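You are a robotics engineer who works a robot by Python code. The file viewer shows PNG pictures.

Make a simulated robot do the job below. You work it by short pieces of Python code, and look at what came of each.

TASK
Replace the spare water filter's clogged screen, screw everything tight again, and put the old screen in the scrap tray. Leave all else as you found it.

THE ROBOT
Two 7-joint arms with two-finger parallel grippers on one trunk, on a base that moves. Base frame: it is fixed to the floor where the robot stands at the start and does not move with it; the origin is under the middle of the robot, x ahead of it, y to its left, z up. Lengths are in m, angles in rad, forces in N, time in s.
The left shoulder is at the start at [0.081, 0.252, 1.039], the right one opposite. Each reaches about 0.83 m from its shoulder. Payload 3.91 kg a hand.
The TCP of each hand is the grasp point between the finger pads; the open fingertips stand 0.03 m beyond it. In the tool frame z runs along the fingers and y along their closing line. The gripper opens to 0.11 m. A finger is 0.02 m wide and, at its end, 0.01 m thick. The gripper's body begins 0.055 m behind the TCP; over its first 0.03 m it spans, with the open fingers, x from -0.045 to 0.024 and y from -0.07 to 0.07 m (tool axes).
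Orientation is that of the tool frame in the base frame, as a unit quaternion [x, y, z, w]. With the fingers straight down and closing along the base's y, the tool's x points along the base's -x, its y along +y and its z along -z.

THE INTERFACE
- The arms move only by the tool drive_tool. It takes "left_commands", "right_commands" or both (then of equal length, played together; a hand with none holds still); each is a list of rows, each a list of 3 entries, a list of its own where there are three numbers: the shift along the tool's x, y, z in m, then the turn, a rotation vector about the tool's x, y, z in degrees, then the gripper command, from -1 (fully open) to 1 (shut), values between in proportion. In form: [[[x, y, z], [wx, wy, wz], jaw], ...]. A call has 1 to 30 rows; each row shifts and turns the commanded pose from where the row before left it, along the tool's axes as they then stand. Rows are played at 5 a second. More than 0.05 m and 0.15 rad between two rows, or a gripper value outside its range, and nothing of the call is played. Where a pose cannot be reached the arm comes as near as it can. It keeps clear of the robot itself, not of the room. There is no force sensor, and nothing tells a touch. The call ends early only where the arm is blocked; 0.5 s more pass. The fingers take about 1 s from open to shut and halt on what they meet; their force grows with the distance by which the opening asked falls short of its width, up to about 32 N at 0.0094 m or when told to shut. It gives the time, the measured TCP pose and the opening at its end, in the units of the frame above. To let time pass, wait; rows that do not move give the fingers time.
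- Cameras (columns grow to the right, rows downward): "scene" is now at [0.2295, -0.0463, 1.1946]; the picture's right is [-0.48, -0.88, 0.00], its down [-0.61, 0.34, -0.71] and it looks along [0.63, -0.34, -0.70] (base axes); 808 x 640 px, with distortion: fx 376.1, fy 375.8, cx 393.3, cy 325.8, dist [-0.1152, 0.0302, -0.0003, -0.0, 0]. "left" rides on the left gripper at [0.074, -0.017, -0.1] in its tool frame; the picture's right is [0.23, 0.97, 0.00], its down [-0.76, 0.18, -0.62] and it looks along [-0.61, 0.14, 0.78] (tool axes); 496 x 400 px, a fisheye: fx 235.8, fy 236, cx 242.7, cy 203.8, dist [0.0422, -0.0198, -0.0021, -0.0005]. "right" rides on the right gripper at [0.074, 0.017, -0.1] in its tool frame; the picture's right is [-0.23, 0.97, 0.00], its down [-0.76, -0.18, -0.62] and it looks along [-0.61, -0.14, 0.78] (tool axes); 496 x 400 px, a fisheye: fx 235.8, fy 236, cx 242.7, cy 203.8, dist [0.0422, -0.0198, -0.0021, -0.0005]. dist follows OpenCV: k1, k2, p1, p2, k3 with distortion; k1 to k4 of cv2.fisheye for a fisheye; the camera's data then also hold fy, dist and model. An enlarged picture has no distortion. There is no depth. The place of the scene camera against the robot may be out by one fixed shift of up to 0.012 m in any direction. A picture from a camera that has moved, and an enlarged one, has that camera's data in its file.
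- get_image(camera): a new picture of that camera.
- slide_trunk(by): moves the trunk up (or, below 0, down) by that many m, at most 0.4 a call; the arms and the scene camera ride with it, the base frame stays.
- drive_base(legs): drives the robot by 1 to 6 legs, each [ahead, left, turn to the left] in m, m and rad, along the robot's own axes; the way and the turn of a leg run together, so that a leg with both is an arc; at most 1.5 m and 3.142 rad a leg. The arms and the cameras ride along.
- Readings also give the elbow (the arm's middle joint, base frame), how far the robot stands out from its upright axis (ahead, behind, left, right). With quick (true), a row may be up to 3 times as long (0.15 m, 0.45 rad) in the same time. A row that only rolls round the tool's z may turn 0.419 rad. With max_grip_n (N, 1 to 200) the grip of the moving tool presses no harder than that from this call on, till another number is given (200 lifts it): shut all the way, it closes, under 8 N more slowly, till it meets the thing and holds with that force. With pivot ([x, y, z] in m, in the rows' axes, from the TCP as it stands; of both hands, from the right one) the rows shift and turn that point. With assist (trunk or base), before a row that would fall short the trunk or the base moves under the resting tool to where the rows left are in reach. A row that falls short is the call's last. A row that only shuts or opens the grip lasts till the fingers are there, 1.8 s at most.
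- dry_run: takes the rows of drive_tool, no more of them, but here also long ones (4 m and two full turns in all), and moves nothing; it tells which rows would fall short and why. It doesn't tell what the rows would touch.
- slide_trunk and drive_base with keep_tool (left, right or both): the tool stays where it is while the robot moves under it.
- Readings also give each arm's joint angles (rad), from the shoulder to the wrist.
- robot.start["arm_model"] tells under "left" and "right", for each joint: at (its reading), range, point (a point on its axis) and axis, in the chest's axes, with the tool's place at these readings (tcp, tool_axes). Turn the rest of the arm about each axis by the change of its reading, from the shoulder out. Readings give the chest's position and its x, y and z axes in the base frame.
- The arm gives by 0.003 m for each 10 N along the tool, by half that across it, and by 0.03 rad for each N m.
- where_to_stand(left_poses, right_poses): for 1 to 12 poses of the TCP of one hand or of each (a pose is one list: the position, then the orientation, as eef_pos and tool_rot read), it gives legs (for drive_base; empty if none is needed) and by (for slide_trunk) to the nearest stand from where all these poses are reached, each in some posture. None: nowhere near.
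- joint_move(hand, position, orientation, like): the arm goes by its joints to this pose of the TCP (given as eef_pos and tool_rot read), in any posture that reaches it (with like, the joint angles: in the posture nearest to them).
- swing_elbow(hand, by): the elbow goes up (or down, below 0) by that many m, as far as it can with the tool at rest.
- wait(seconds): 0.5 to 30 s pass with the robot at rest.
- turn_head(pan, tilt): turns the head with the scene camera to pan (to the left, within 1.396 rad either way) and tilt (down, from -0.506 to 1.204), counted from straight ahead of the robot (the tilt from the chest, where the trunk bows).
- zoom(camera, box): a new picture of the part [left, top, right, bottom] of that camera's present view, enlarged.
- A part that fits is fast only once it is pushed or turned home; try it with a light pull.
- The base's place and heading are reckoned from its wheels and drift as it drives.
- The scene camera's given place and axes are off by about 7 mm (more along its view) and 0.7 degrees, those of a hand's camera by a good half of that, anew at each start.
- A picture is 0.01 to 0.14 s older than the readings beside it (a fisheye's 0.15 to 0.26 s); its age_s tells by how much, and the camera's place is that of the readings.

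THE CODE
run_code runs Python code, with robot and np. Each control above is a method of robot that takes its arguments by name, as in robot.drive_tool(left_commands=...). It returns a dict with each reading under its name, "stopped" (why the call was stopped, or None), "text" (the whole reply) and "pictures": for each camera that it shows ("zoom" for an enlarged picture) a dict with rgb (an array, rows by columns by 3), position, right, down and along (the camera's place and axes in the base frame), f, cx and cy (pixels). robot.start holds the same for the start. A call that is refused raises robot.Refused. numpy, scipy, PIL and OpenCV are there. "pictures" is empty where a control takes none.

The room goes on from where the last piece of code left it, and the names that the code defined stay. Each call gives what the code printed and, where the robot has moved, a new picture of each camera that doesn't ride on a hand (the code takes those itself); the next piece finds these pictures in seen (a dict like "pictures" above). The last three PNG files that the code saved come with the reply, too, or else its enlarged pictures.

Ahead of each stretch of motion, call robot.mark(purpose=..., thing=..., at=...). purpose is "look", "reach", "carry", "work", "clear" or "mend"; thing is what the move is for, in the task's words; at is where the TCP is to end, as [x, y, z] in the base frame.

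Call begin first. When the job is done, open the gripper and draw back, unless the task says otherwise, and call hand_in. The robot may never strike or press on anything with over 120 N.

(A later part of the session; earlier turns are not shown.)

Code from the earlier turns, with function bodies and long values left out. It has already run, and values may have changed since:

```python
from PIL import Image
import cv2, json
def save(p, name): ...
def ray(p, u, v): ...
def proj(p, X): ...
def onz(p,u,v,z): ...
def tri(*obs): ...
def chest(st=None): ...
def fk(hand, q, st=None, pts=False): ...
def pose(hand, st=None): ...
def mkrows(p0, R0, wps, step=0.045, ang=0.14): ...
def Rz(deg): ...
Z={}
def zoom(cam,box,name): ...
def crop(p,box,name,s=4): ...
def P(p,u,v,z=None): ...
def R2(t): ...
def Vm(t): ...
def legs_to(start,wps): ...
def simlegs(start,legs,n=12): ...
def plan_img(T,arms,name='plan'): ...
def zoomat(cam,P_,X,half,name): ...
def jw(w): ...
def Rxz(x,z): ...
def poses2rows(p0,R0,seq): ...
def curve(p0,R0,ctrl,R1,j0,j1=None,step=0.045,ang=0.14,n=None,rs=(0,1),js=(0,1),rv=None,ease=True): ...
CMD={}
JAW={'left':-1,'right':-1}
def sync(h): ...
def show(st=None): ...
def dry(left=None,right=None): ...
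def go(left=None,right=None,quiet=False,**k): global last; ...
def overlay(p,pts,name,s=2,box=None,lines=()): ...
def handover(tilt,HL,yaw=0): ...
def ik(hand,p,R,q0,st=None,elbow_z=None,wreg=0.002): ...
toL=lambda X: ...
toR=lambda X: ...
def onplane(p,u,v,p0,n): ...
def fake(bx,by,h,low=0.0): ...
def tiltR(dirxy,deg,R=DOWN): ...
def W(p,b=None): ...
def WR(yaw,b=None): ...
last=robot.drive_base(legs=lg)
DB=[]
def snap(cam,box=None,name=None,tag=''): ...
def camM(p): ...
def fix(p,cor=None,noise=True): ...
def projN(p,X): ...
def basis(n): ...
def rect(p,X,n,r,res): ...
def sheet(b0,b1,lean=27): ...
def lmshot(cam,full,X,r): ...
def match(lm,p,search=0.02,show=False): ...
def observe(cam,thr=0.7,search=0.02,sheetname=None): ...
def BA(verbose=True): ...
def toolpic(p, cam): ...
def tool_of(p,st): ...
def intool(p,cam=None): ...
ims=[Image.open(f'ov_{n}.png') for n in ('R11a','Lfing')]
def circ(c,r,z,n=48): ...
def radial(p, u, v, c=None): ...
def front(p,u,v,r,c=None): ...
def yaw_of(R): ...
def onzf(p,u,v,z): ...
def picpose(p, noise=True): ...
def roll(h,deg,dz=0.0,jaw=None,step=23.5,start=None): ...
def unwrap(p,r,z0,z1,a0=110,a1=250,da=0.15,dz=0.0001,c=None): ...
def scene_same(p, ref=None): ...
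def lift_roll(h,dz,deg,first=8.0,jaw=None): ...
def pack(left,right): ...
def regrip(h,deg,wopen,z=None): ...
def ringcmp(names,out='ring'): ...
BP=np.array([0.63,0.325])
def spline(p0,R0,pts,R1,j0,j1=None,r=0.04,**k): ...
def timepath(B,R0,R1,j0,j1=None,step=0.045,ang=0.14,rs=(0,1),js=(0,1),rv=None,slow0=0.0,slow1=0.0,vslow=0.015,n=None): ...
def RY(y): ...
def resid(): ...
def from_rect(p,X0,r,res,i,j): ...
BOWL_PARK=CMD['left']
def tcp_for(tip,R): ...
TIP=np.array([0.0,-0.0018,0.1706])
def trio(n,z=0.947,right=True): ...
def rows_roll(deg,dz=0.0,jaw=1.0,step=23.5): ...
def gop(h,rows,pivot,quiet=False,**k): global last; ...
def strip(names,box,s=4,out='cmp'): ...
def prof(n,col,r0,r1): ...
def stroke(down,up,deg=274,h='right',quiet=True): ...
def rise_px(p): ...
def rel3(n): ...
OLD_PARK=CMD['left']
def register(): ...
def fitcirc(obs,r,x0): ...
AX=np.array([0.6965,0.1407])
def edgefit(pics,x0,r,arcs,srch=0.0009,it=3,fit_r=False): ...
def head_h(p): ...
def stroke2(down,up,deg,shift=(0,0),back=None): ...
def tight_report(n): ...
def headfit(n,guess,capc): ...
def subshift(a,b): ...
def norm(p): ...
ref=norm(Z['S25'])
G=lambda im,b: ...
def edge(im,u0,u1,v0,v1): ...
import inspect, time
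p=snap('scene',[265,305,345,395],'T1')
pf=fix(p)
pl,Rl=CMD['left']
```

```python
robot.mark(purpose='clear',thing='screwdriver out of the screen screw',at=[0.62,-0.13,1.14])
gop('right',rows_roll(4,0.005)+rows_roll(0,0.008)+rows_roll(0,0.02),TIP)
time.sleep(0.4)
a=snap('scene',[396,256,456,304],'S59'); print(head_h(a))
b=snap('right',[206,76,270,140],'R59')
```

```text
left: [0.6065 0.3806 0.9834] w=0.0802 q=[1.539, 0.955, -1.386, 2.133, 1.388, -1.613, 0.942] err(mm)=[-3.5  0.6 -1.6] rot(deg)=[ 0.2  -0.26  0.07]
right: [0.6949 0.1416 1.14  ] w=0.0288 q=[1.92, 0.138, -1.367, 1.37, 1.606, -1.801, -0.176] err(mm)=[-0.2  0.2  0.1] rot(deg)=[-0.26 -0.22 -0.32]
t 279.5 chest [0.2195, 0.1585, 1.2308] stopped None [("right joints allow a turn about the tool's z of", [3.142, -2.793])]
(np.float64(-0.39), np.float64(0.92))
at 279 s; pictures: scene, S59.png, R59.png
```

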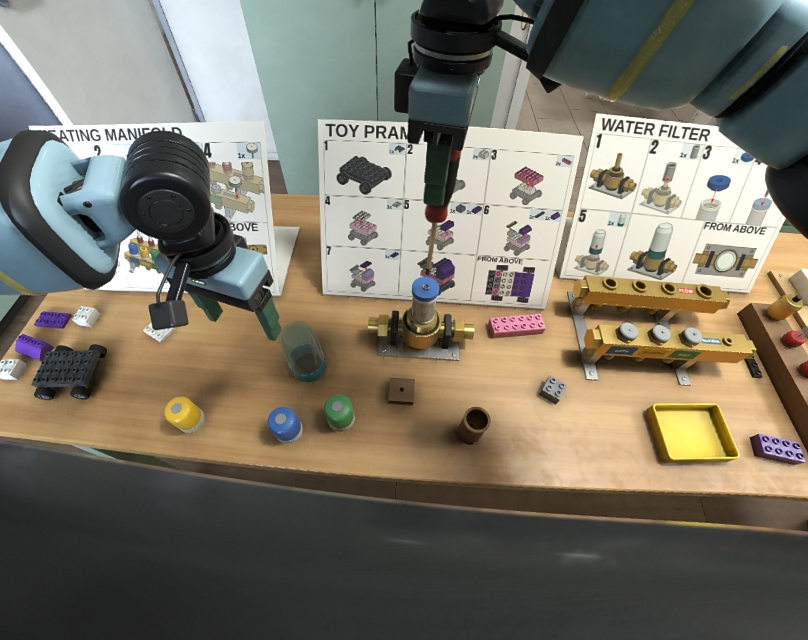

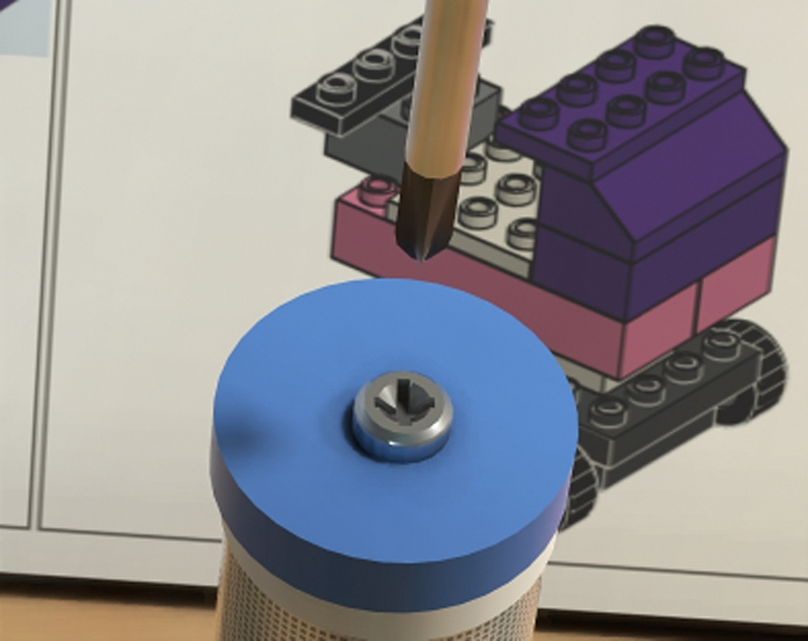

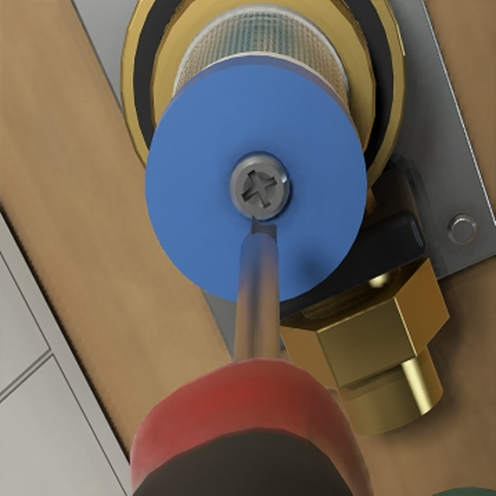

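```python
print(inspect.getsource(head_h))
for n in ['crossS','S24','S25','S26','screwtop','S59']:
    p=Z[n]; print(n,p['t'],p['f'],p['cx'],p['cy'],p['rgb'].shape,np.round(p['position'],4))
def warp_to(p,ref,X):
    # plane-induced warp of p into ref's view (plane through X, facing ref camera)
    H_,W_=ref['rgb'].shape[:2]; u,v=np.meshgrid(np.arange(W_),np.arange(H_))
    d=np.array(ref['along'])[None,None]+((u-ref['cx'])/ref['f'])[...,None]*np.array(ref['right'])+((v-ref['cy'])/ref['f'])[...,None]*np.array(ref['down'])
    o=np.array(ref['position']); n=np.array(ref['along']); t=((np.array(X)-o)@n)/(d@n)
    G=(o+d*t[...,None]).reshape(-1,3); uv=projN(p,G).reshape(H_,W_,2).astype(np.float32)
    return cv2.remap(p['rgb'],uv[...,0],uv[...,1],cv2.INTER_CUBIC)
ref=Z['S59']
ims=[warp_to(scene_same(Z[n]),scene_same(ref),[0.6965,0.1407,0.944])[260:641,190:610] for n in ['crossS','S24','S25']]+[ref['rgb'][260:641,190:610]]
Image.fromarray(np.vstack([np.hstack(ims[:2]),np.hstack(ims[2:])])).save('cmp.png')
```

```text
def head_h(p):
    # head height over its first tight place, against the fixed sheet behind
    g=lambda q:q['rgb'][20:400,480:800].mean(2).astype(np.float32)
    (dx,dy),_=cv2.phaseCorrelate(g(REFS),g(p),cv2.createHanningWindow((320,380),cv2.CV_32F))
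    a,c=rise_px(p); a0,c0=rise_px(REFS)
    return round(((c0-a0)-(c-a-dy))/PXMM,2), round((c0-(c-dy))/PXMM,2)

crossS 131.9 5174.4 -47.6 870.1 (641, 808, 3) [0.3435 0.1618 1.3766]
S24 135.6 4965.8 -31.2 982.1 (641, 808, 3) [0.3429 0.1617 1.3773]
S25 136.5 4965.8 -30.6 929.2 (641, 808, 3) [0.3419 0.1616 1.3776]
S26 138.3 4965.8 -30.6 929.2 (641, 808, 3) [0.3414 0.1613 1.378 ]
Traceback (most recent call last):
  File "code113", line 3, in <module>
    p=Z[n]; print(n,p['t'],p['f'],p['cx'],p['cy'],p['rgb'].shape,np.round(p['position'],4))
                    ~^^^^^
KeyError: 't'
at 279 s; pictures: none, as the robot has not moved
```

```python
def warp_to(p,ref,X):
    H_,W_=ref['rgb'].shape[:2]; u,v=np.meshgrid(np.arange(W_),np.arange(H_))
    d=np.array(ref['along'])[None,None]+((u-ref['cx'])/ref['f'])[...,None]*np.array(ref['right'])+((v-ref['cy'])/ref['f'])[...,None]*np.array(ref['down'])
    o=np.array(ref['position']); n=np.array(ref['along']); t=((np.array(X)-o)@n)/(d@n)
    G=(o+d*t[...,None]).reshape(-1,3); uv=projN(p,G).reshape(H_,W_,2).astype(np.float32)
    return cv2.remap(p['rgb'],uv[...,0],uv[...,1],cv2.INTER_CUBIC)
ref=Z['S59']
ims=[warp_to(scene_same(Z[n]),scene_same(ref),[0.6965,0.1407,0.944])[260:641,190:610] for n in ['crossS','S24','S25']]+[ref['rgb'][260:641,190:610]]
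Image.fromarray(np.vstack([np.hstack(ims[:2]),np.hstack(ims[2:])])).save('cmp.png')
```

```text
at 279 s; pictures: cmp.png
```

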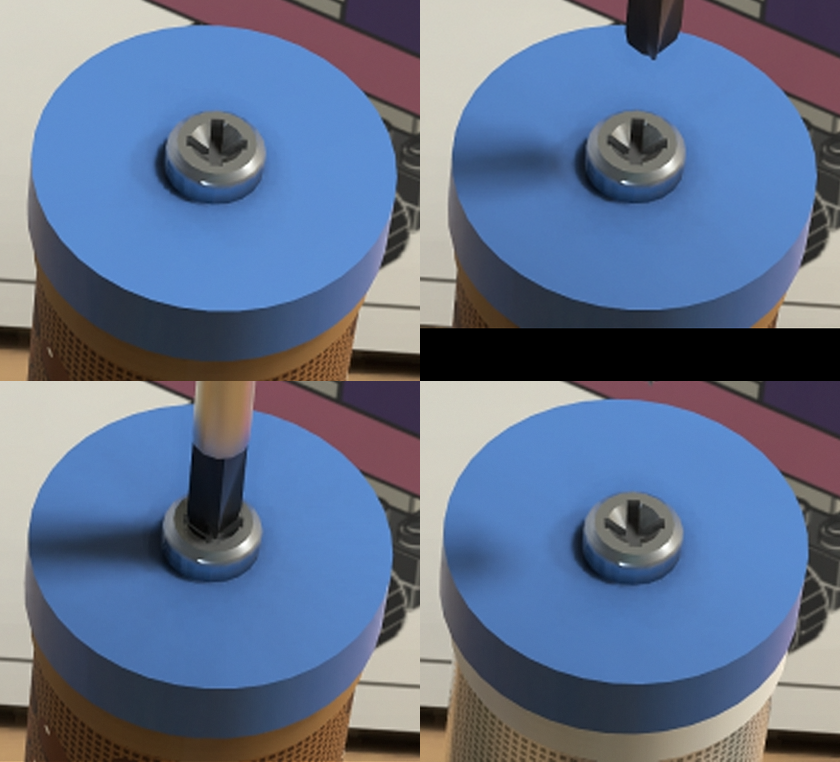

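```python
pR,RR_=CMD['right']; pl,Rl=CMD['left']
RC=W((0.36,-0.33,1.15))
sr=curve(pR,RR_,[pR+np.array([-0.03,-0.05,0.02]),RC],WR(0),1.0)
sl=spline(pl,Rl,[(0.63,0.325,0.965),(0.63,0.325,0.869)],RY(0),jw(0.08),r=0.03,rs=(0,0.4),slow1=0.01,n=len(sr)-2)
print(len(sr),len(sl),RC)
t=dry(left=sl,right=sr)
if 'every row is in reach' in t:
    robot.mark(purpose='reach',thing='filter bowl',at=[0.63,0.325,0.869])
    go(left=sl,right=sr)
    time.sleep(0.3)
    snap('left',None,'T2l'); snap('scene',[250,280,370,400],'T2')
```

```text
12 10 [ 0.5535 -0.1835  1.15  ]
rows 12 every row is in reach
left: [0.6279 0.325  0.869 ] w=0.0802 q=[1.365, 0.731, -1.501, 1.89, 1.162, -1.452, 1.215] err(mm)=[-2.1  0.   0. ] rot(deg)=[0.23 0.   0.  ]
right: [ 0.5535 -0.182   1.1502] w=0.0288 q=[1.983, 1.216, -1.363, 2.154, 1.812, -1.829, 0.986] err(mm)=[-0.   1.5  0.2] rot(deg)=[ 0.    0.11 -0.29]
t 282.3 chest [0.2193, 0.1577, 1.2325] stopped None [("left joints allow a turn about the tool's z of", [4.363, -2.094]), ("right joints allow a turn about the tool's z of", [1.92, -4.014])]
at 282 s; pictures: scene, T2l.png, T2.png
```

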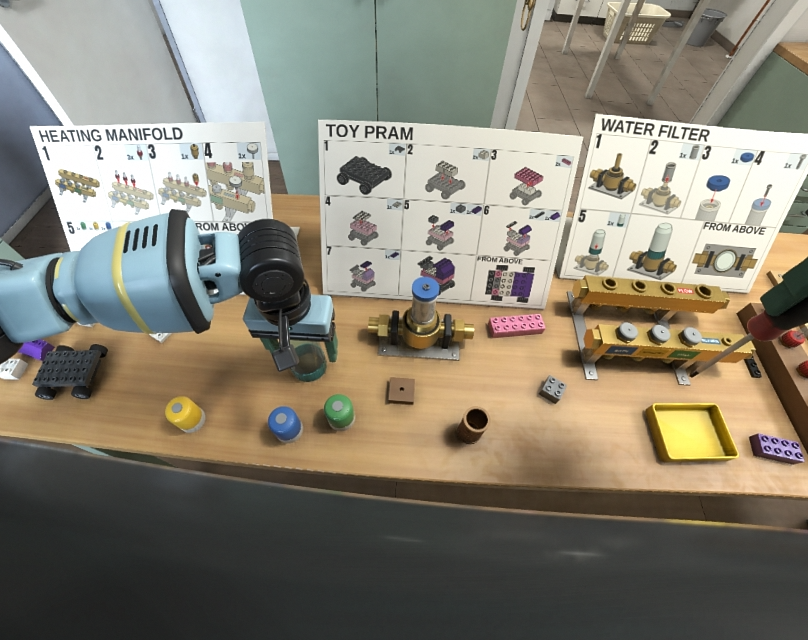

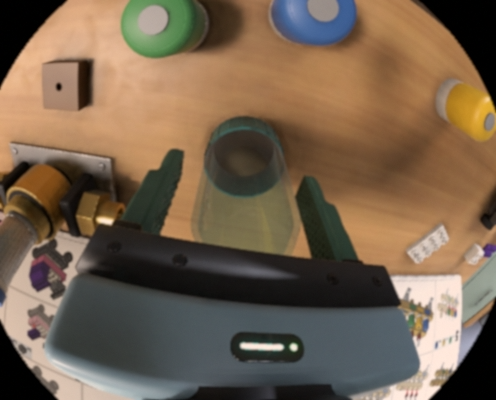

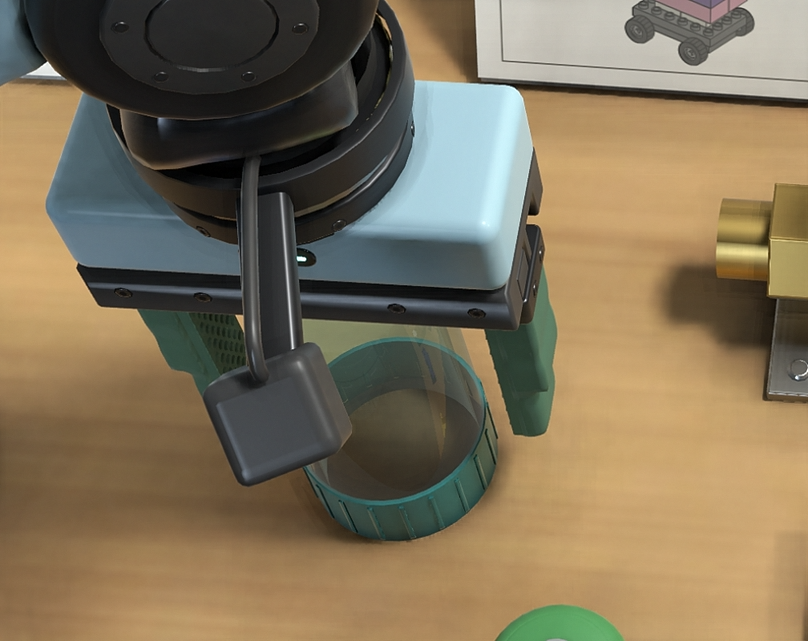

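```python
pl,Rl=CMD['left']
sl=spline(pl,Rl,[(0.63,0.325,0.95),(0.665,0.245,1.045),(0.6965,0.1407,1.045),(0.6965,0.1407,1.028)],RY(90.0),1.0,r=[0.04,0.04,0.012],rs=(0.08,0.85),slow0=0.005,slow1=0.0)
for s in sl: print(np.round(s[0],4),round(yaw_of(s[1]),1))
t=dry(left=sl)
if 'every row is in reach' in t:
    robot.mark(purpose='reach',thing='filter bowl',at=[0.63,0.325,0.869])
    go(left=[(pl,Rl,1.0)])
    if 0.05<last['left_width']<0.06:
        robot.mark(purpose='carry',thing='filter bowl',at=[0.6965,0.1407,0.94])
        go(left=sl)
        time.sleep(0.5)
        snap('left',[170,70,320,220],'T3l'); snap('scene',[365,205,495,365],'T3')
```

```text
[0.63   0.325  0.8854] -0.0
[0.63   0.325  0.9075] 4.6
[0.6306 0.3235 0.9287] 12.3
[0.633  0.3182 0.949 ] 19.9
[0.6371 0.3089 0.9676] 27.6
[0.6425 0.2964 0.9839] 35.3
[0.6483 0.2833 0.9996] 43.0
[0.654  0.2701 1.0152] 50.6
[0.6601 0.2554 1.0293] 58.3
[0.6665 0.2379 1.0392] 66.0
[0.673  0.2184 1.0443] 73.7
[0.6792 0.1981 1.045 ] 81.4
[0.6853 0.1777 1.045 ] 89.0
[0.6945 0.1474 1.0443] 90.0
[0.6965 0.1407 1.028 ] 90.0
rows 15 every row is in reach
left: [0.6279 0.3246 0.8692] w=0.0569 q=[1.365, 0.73, -1.499, 1.89, 1.162, -1.452, 1.215] err(mm)=[-2.1 -0.4  0.2] rot(deg)=[0.23 0.   0.  ]
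right: [ 0.5536 -0.1815  1.1494] w=0.0288 q=[1.983, 1.218, -1.363, 2.159, 1.81, -1.827, 0.986] err(mm)=[ 0.1  2.  -0.6] rot(deg)=[-0.01 -0.23 -0.17]
t 283.3 chest [0.2191, 0.1576, 1.2325] stopped None [("left joints allow a turn about the tool's z of", [4.363, -2.094])]
left: [0.6942 0.1411 1.0277] w=0.0569 q=[1.669, 0.171, -1.368, 1.44, 1.382, -1.721, 2.852] err(mm)=[-2.3  0.4 -0.3] rot(deg)=[ 0.08 -0.24  0.  ]
right: [ 0.5537 -0.1811  1.1498] w=0.0288 q=[2.012, 1.22, -1.393, 2.159, 1.815, -1.819, 0.983] err(mm)=[ 0.2  2.4 -0.2] rot(deg)=[-0.01 -0.23 -0.17]
t 286.8 chest [0.2193, 0.158, 1.2323] stopped None [("left joints allow a turn about the tool's z of", [5.76, -0.175])]
at 287 s; pictures: scene, T3l.png, T3.png
```

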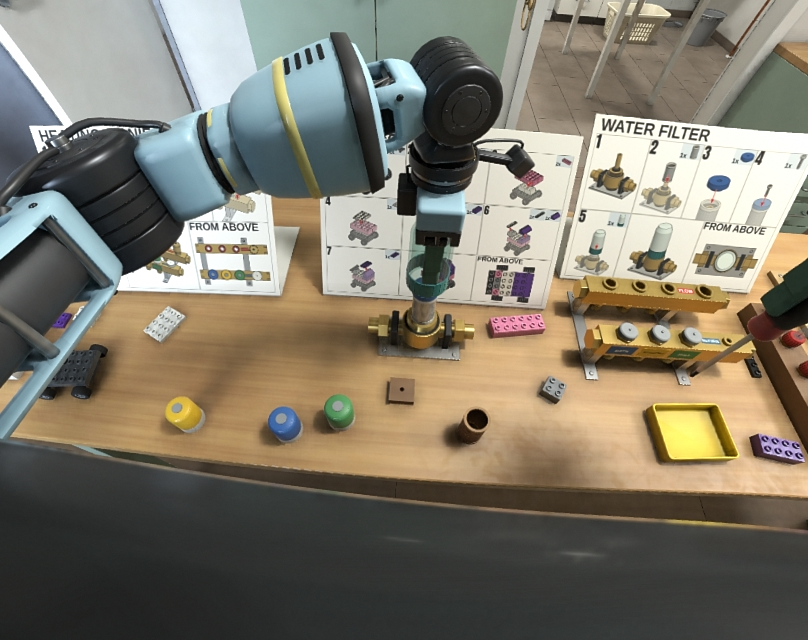

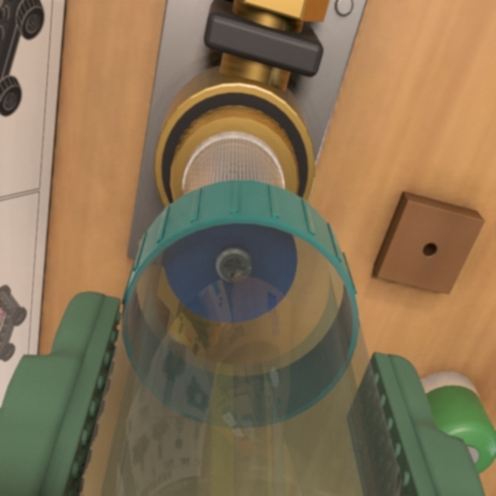

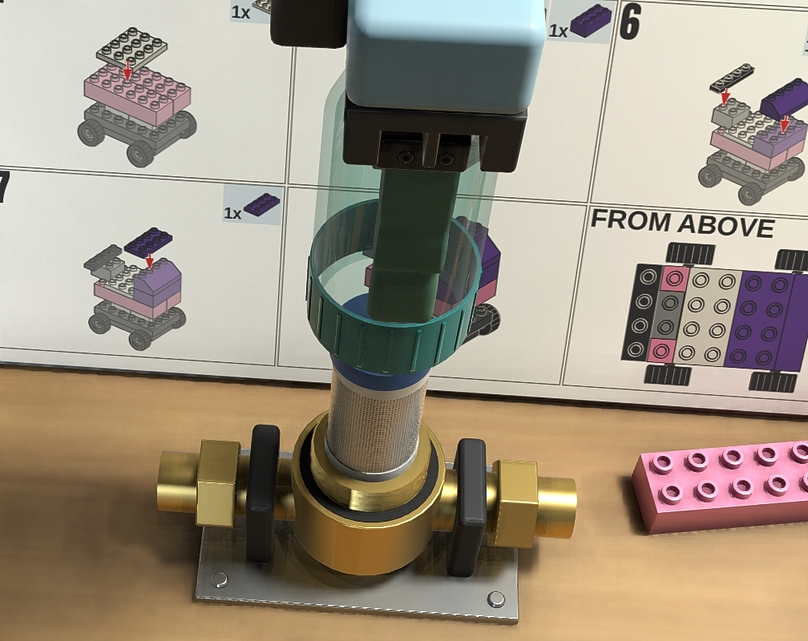

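```python
def latoff(p,Xs):
    return [np.round(proj(p,X),1) for X in Xs]
pS=fix(Z['T3']); pL=fix(Z['T3l'])
P,Rm=pose('left')
for p,n in ((pS,'oS'),(pL,'oL')):
    overlay(p,[[AX[0],AX[1],0.9465]],n,s=1 if n=='oS' else 2,lines=[circ(AX,0.031,0.858),circ(P[:2],0.0295,P[2]-0.071),circ(P[:2],0.0295,P[2]-0.051),circ(AX,0.02,0.9424)])
print([ (d['t'],d['cam'],np.round(d['position'],4)) for d in DB if d['cam']=='left' and 100<d['t']<135][:10])
```

```text
[(131.9, 'left', array([0.5558, 0.308 , 0.9703])), (131.9, 'left', array([0.5558, 0.308 , 0.9703])), (131.9, 'left', array([0.5558, 0.308 , 0.9703])), (131.9, 'left', array([0.5558, 0.308 , 0.9703])), (131.9, 'left', array([0.5558, 0.308 , 0.9703])), (131.9, 'left', array([0.5558, 0.308 , 0.9703])), (131.9, 'left', array([0.5558, 0.308 , 0.9703])), (131.9, 'left', array([0.5558, 0.308 , 0.9703])), (131.9, 'left', array([0.5558, 0.308 , 0.9703])), (131.9, 'left', array([0.5558, 0.308 , 0.9703]))]
at 287 s; pictures: oS.png, oL.png
```

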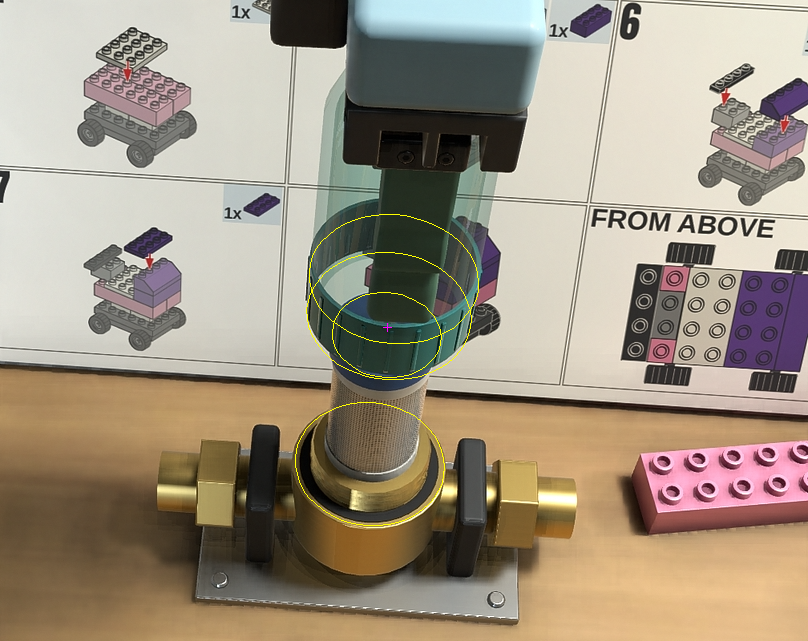

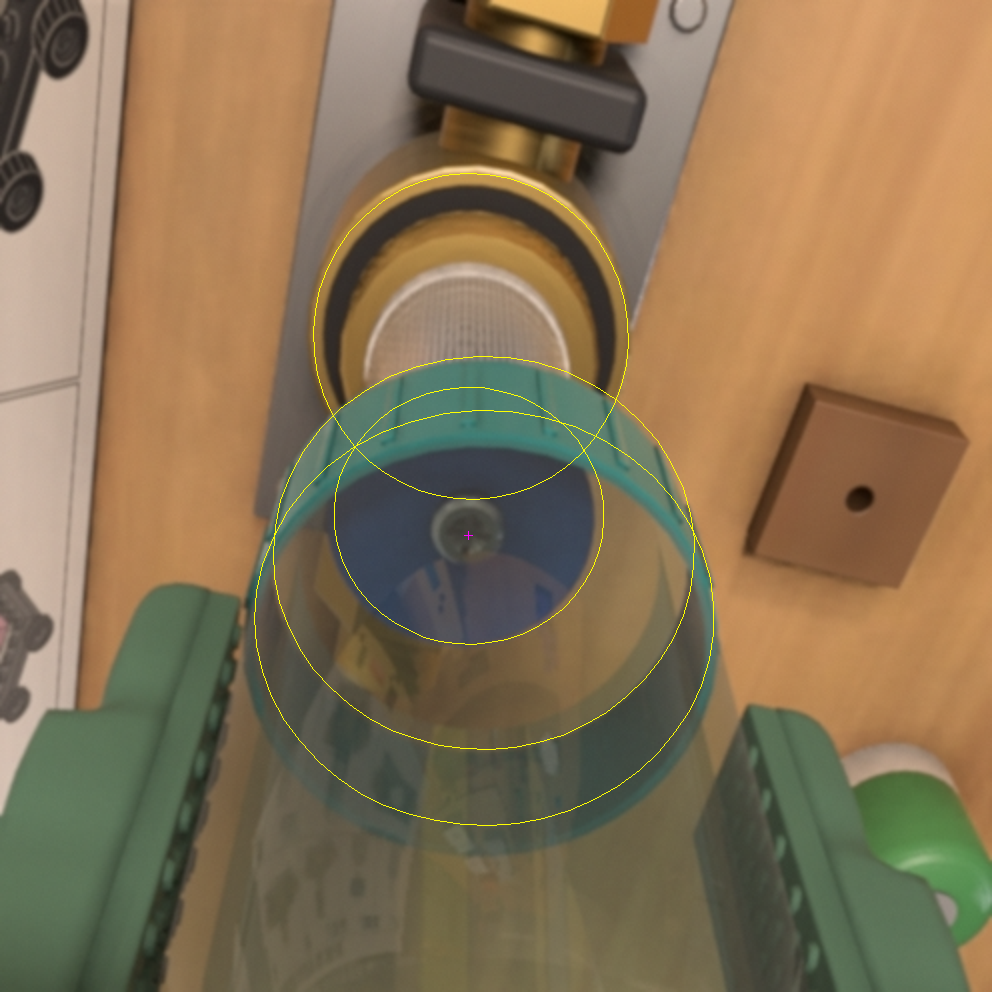

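```python
pl,Rl=CMD['left']
CX=np.array([0.6987,0.1408])
sl=[(np.r_[CX,z],Rl,1.0) for z in (1.022,1.008,0.99,0.972,0.958,0.949,0.9435,0.9405,0.939)]
robot.mark(purpose='carry',thing='filter bowl onto its thread',at=[0.6965,0.1407,0.939])
go(left=sl)
time.sleep(0.4)
snap('left',[170,70,320,220],'T4l'); snap('scene',[385,295,465,358],'F30'); ringcmp(['F14','F21','F22','F30'])
```

```text
left: [0.6978 0.1406 0.9394] w=0.0569 q=[1.545, 0.164, -1.452, 1.374, 1.278, -1.583, 2.805] err(mm)=[-0.9 -0.2  0.4] rot(deg)=[0.08 0.08 0.  ]
right: [ 0.5534 -0.1815  1.1494] w=0.0288 q=[2.011, 1.22, -1.395, 2.159, 1.815, -1.819, 0.983] err(mm)=[-0.1  2.  -0.6] rot(deg)=[-0.01 -0.23 -0.17]
t 288.9 chest [0.219, 0.1575, 1.2324] stopped None [("left joints allow a turn about the tool's z of", [5.76, -0.175])]
at 289 s; pictures: scene, T4l.png, F30.png, ring.png
```

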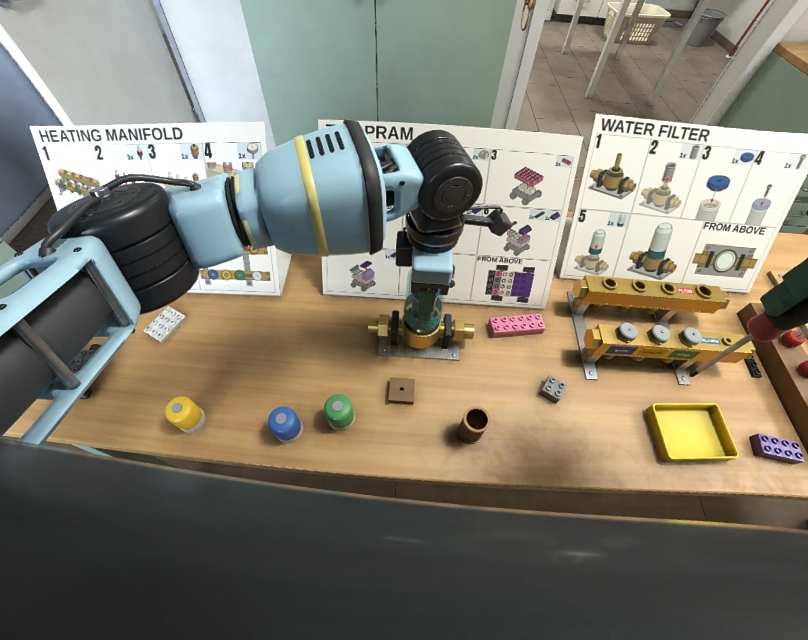

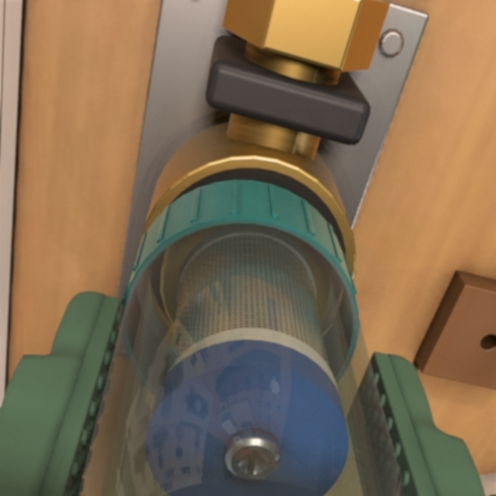

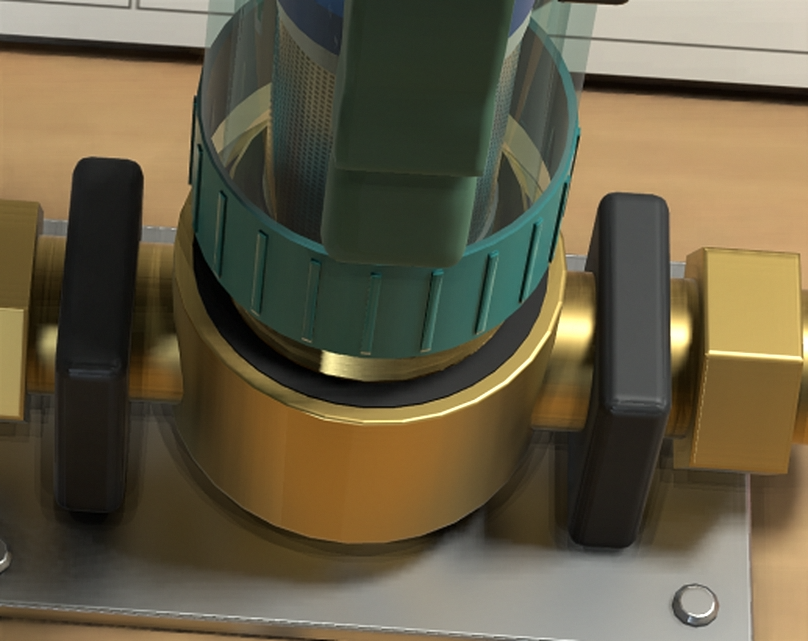

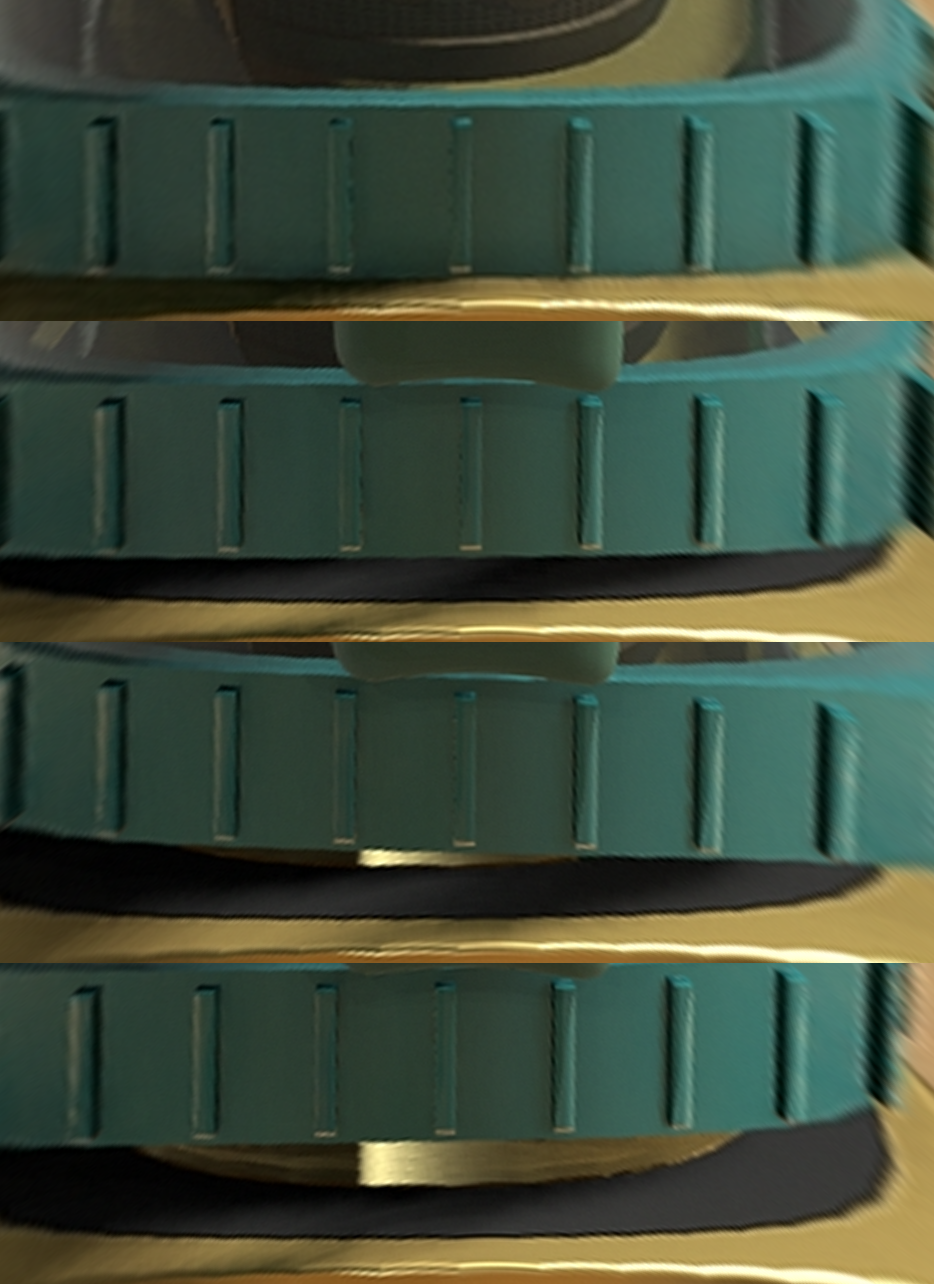

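```python
pS=fix(Z['F30']); pL=fix(Z['T4l'])
P,Rm=pose('left')
arcs=[[(125,235)],[(-135,-40)]]
for r in (0.0295,0.030,0.0305):
    xb=edgefit([pS,pL],[0.6985,0.141,0.8695],r,arcs,srch=0.0018,it=4); print('ring bottom',r,xb)
xg=edgefit([pS,pL],[0.6965,0.141,0.859],0.0285,[[(130,230)],[(-110,-60)]],srch=0.0012,it=4,fit_r=True); print('gasket',xg)
xh=edgefit([pS,pL],[0.6965,0.141,0.858],0.0315,[[(110,250)],[(-160,-30)]],srch=0.0008,it=4,fit_r=True); print('housing',xh)
for p,n in ((pS,'oS'),(pL,'oL')):
    overlay(p,[[AX[0],AX[1],0.9465]],n,s=1 if n=='oS' else 2,lines=[circ(xb[0][:2],xb[0][3],xb[0][2]),circ(xg[0][:2],xg[0][3],xg[0][2]),circ(xb[0][:2],0.030,xb[0][2]+0.025)])
```

```text
ring bottom 0.0295 (array([0.6977, 0.1406, 0.8704, 0.0295]), 67, 0.11059736510722964)
ring bottom 0.03 (array([0.6977, 0.1408, 0.8712, 0.03  ]), 65, 0.06374289046242113)
ring bottom 0.0305 (array([0.6978, 0.1411, 0.872 , 0.0305]), 67, 0.11810206189834249)
gasket (array([0.703 , 0.1438, 0.8404, 0.0238]), 39, 0.2304455136373472)
housing (array([0.6957, 0.1402, 0.8587, 0.032 ]), 87, 0.12986065733015806)
at 289 s; pictures: oS.png, oL.png
```

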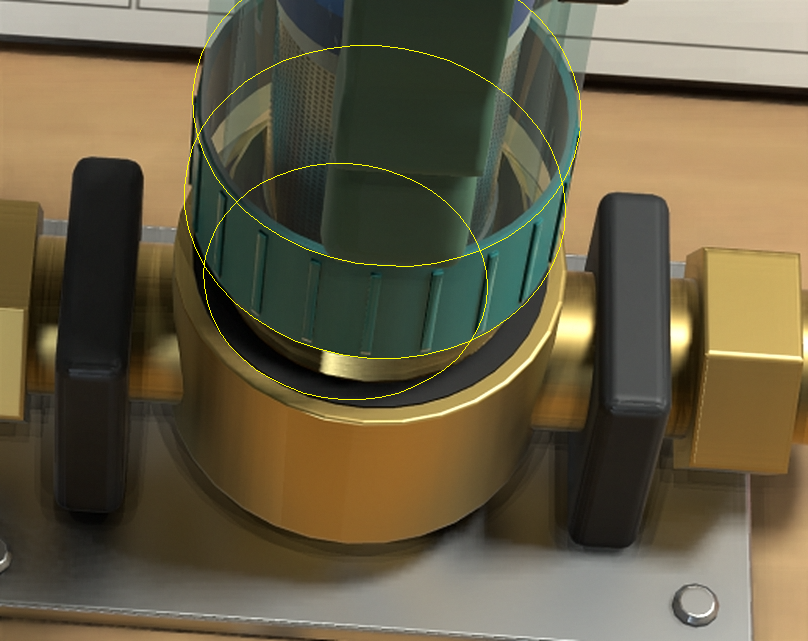

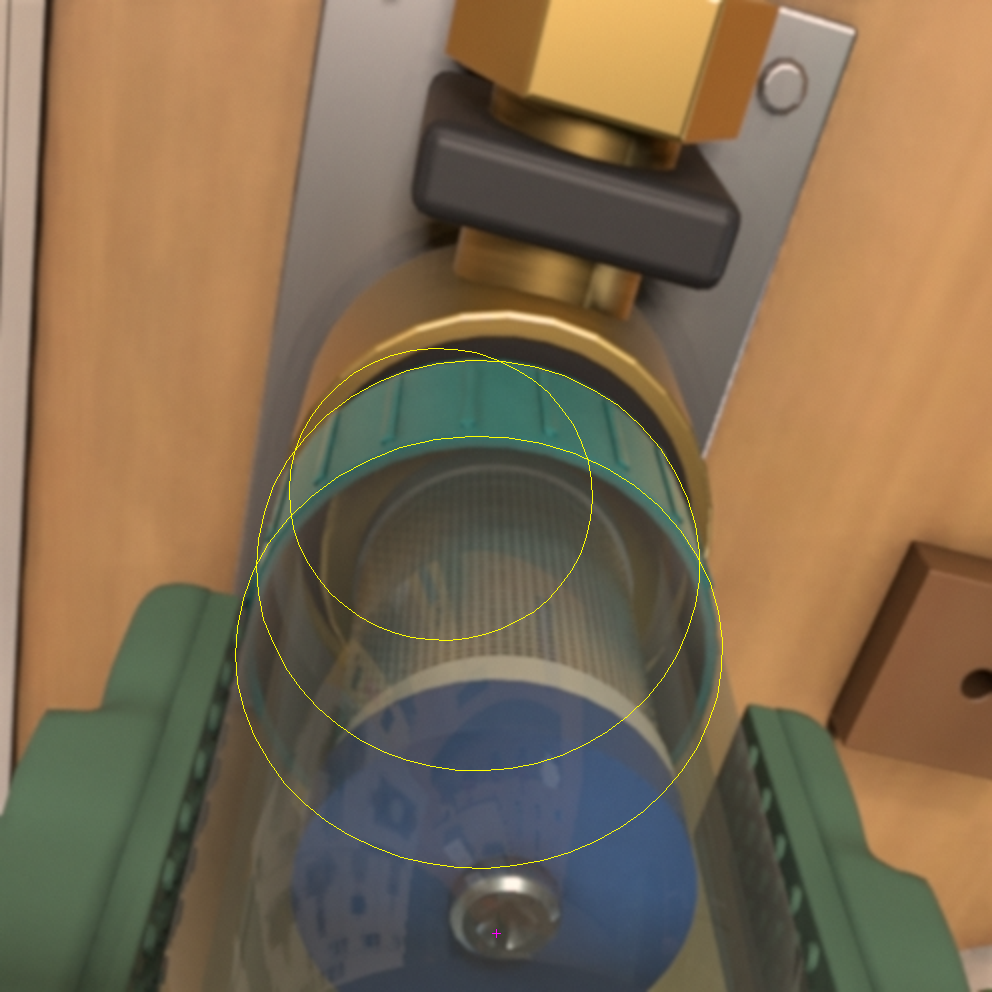

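```python
pl,Rl=CMD['left']
CX=np.array([0.6965,0.1402])
sl=[(np.r_[CX,0.939],Rl,1.0),(np.r_[CX,0.9365],Rl,1.0),(np.r_[CX,0.934],Rl,1.0)]
go(left=sl)
time.sleep(0.4)
def ringfit(n):
    snap('left',[170,70,320,220],n+'l'); snap('scene',[385,295,465,358],n)
    pS=fix(Z[n]); pL=fix(Z[n+'l']); P,_=pose('left')
    xb=edgefit([pS,pL],[P[0],P[1],P[2]-0.068],0.030,[[(125,235)],[(-135,-40)]],srch=0.0015,it=4)
    xh=edgefit([pS,pL],[0.6957,0.1402,0.8587],0.032,[[(110,250)],[(-160,-30)]],srch=0.0006,it=4)
    print('ring',xb,'housing',xh,'diff mm',np.round((xb[0]-xh[0])[:3]*1000,1))
ringfit('F31'); ringcmp(['F14','F21','F22','F31'])
```

```text
left: [0.6956 0.1409 0.9357] w=0.0569 q=[1.538, 0.166, -1.456, 1.381, 1.269, -1.58, 2.812] err(mm)=[-0.9  0.7  1.7] rot(deg)=[ 0.24 -0.08  0.  ]
right: [ 0.5535 -0.1815  1.1496] w=0.0288 q=[2.012, 1.22, -1.393, 2.159, 1.815, -1.819, 0.983] err(mm)=[-0.   2.  -0.4] rot(deg)=[-0.01 -0.23 -0.17]
t 289.7 chest [0.219, 0.1575, 1.2324] stopped None [("left joints allow a turn about the tool's z of", [5.76, -0.175])]
ring (array([0.6955, 0.1408, 0.8676, 0.03  ]), 65, 0.05066604970126176) housing (array([0.6957, 0.1403, 0.8586, 0.032 ]), 82, 0.11932569238465654) diff mm [-0.2  0.5  9.1]
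at 290 s; pictures: scene, F31l.png, F31.png, ring.png
```

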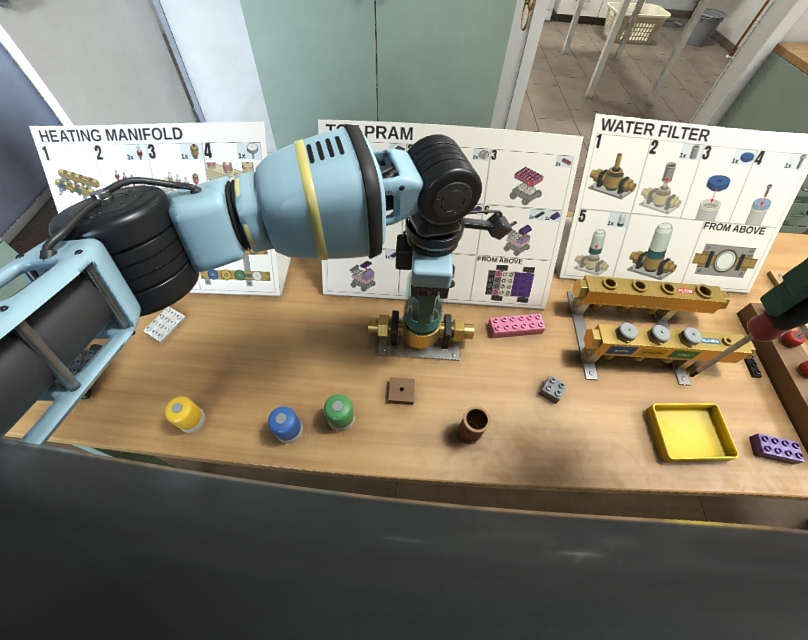

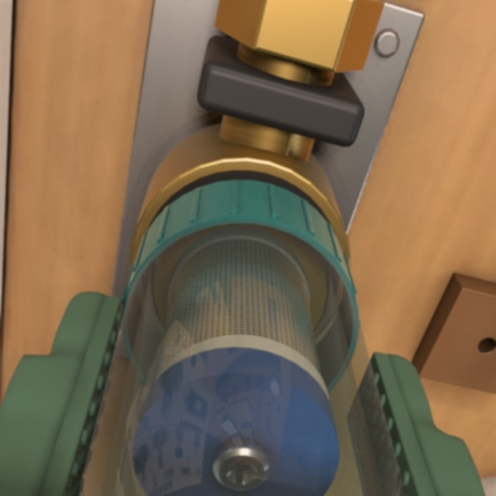

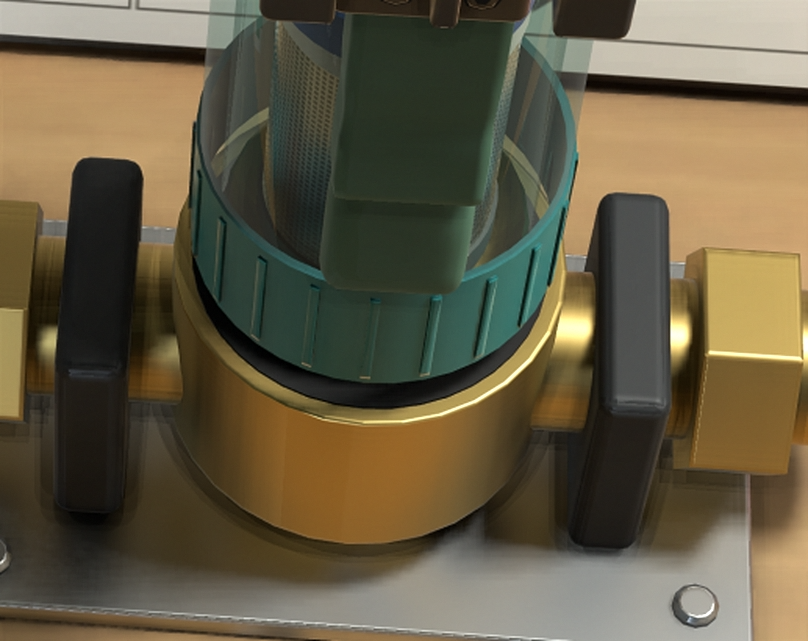

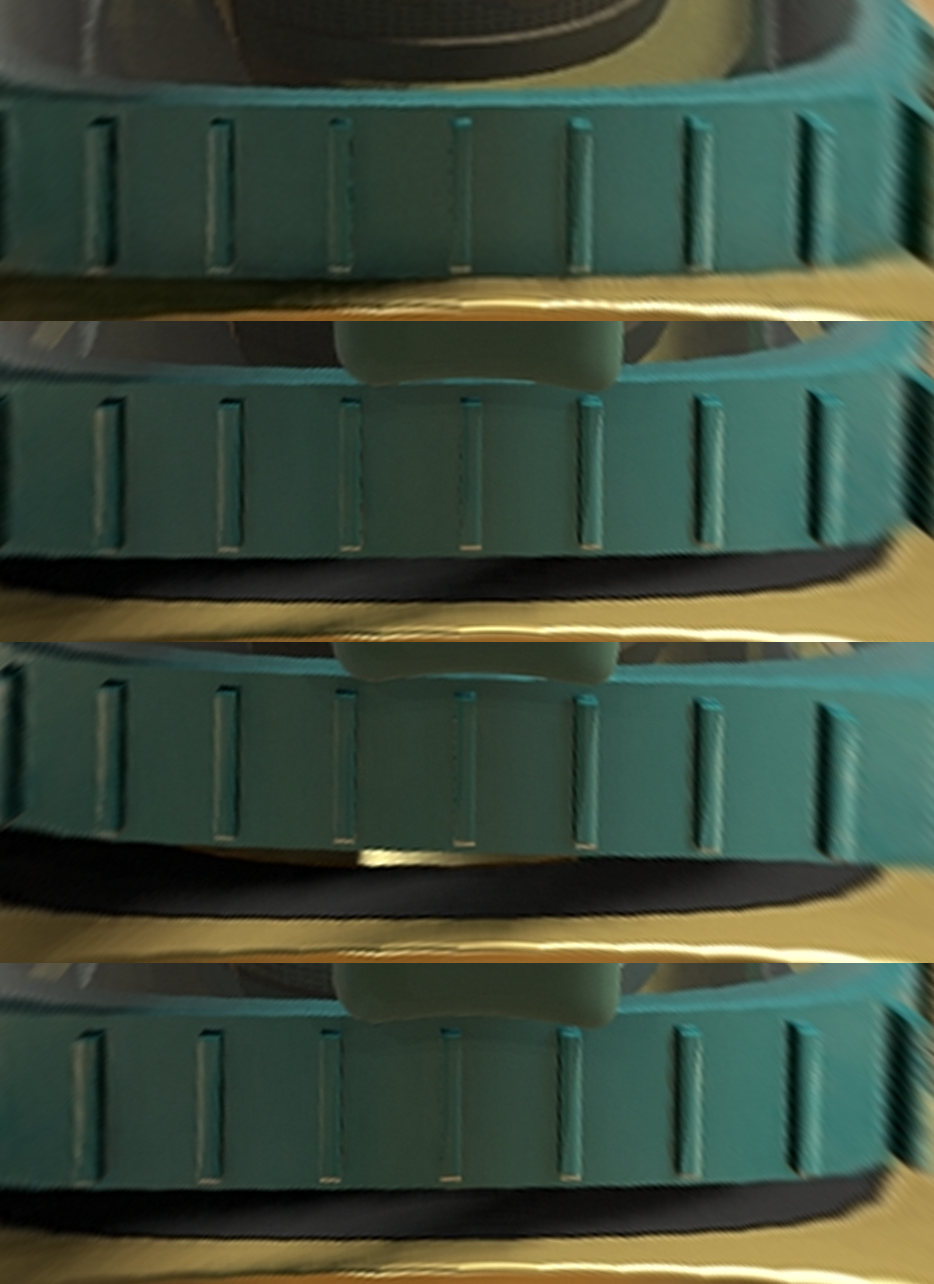

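```python
robot.mark(purpose='work',thing='filter bowl: screw it on',at=[0.6957,0.1405,0.9275])
sl=lift_roll('left',-0.0014,-321)
go(left=sl)
time.sleep(0.4)
snap('scene',[385,295,465,358],'F32'); ringcmp(['F14','F31','F32'])
```

```text
left: [0.696  0.1403 0.9343] w=0.0571 q=[1.71, 0.162, -1.71, 1.379, 1.478, -1.393, -2.758] err(mm)=[-0.5  0.1  1.7] rot(deg)=[ 0.1  -0.05 -0.18]
right: [ 0.5535 -0.1816  1.1493] w=0.0288 q=[2.012, 1.22, -1.393, 2.159, 1.815, -1.819, 0.983] err(mm)=[-0.   1.9 -0.7] rot(deg)=[-0.01 -0.23 -0.17]
t 293.3 chest [0.2192, 0.1575, 1.2322] stopped None [("left joints allow a turn about the tool's z of", [0.175, -5.76])]
at 293 s; pictures: scene, F32.png, ring.png
```

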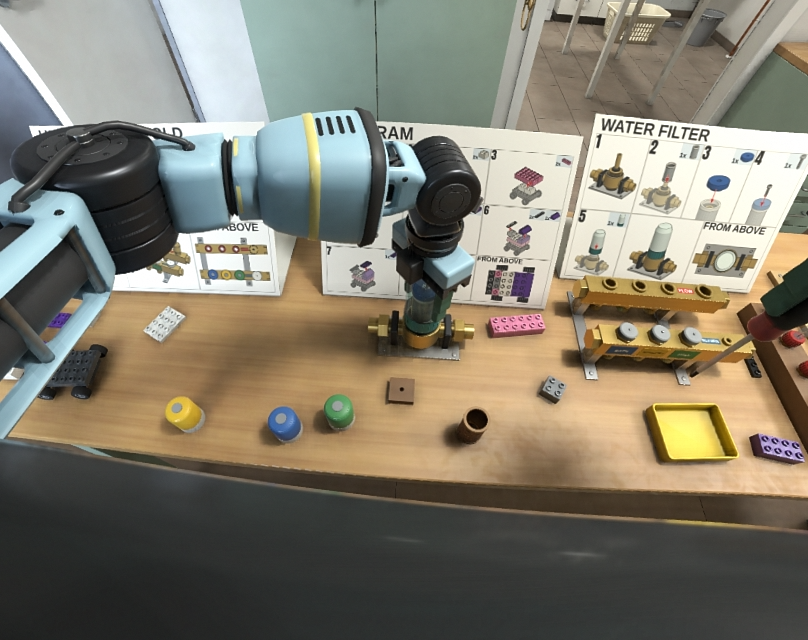

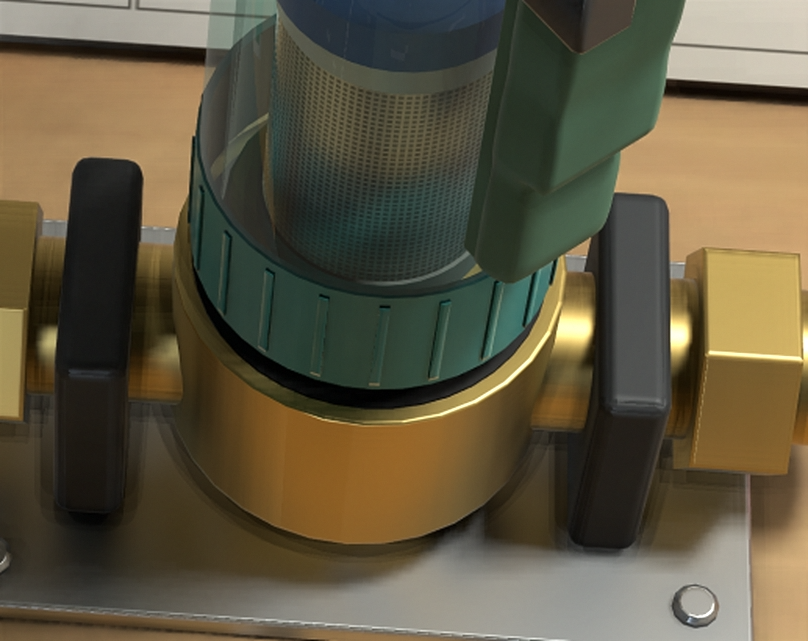

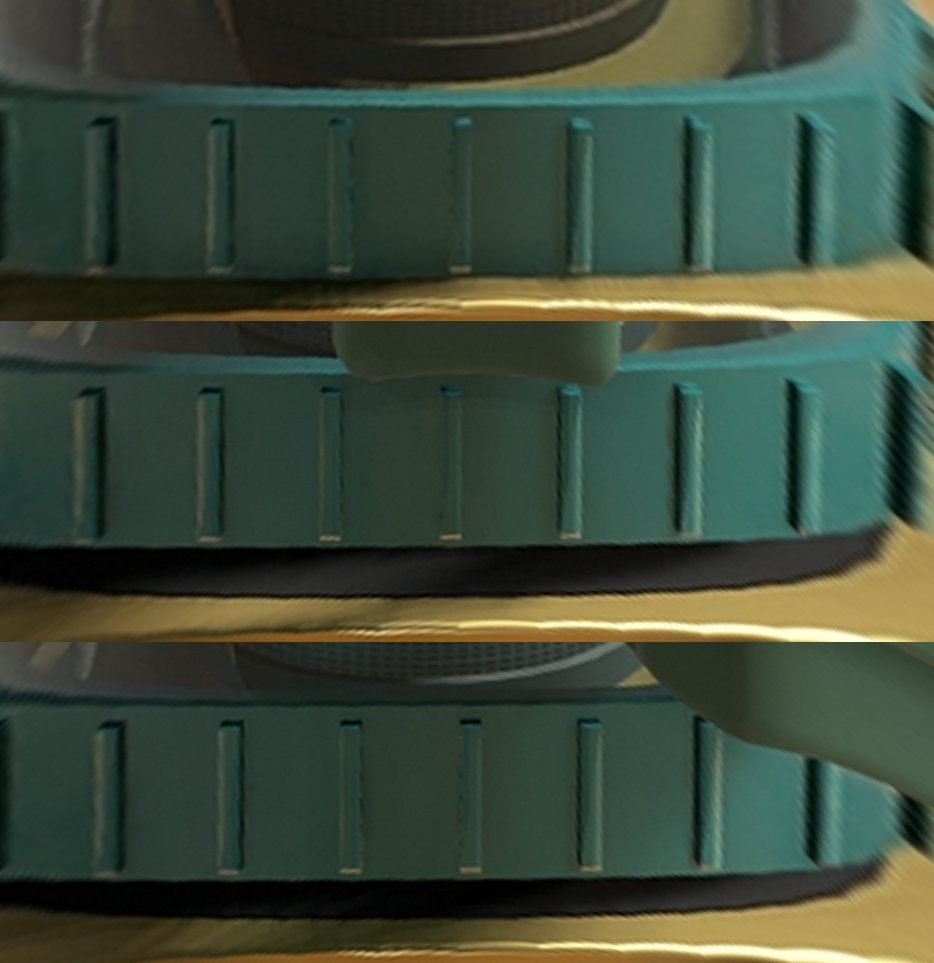

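```python
names=['F14','F32']
for k in range(3):
    sl=regrip('left',+321,0.068)
    go(left=sl,quiet=True)
    P,Rm=pose('left'); print('regrip',P,last['left_width'],last['left_joint angles'][6],last['stopped'])
    if not (0.05<last['left_width']<0.06) or last['stopped']: break
    go(left=lift_roll('left',-0.0018,-321),quiet=True)
    P,Rm=pose('left'); e=np.degrees((Rm*CMD['left'][1].inv()).as_rotvec())
    print('stroke',P,np.round((P-CMD['left'][0])*1000,1),np.round(e,2),last['left_width'],last['left_joint angles'],last['stopped'])
    time.sleep(0.3); n='F%d'%(33+k); snap('scene',[385,295,465,358],n); names.append(n)
    if abs(e[2])>0.8 or last['stopped']: break
ringcmp(names)
```

```text
regrip [0.6957 0.1399 0.9316] 0.057 2.815 None
stroke [0.6964 0.1409 0.9304] [-0.1  0.7 -0.4] [-0.15 -0.05 -0.08] 0.057 [1.717, 0.161, -1.731, 1.377, 1.491, -1.37, -2.758] None
regrip [0.696  0.1406 0.9303] 0.0577 2.812 None
stroke [0.6967 0.1399 0.9293] [ 0.2 -0.3  0.3] [-0.1   0.05 -0.03] 0.0577 [1.712, 0.161, -1.728, 1.374, 1.485, -1.374, -2.758] None
regrip [0.6962 0.1399 0.9293] 0.0575 2.815 None
stroke [0.697  0.1401 0.9278] [ 0.5 -0.1  0.6] [ 0.16 -0.2   0.07] 0.0575 [1.719, 0.157, -1.742, 1.375, 1.489, -1.365, -2.752] None
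at 317 s; pictures: scene, F34.png, F35.png, ring.png
```

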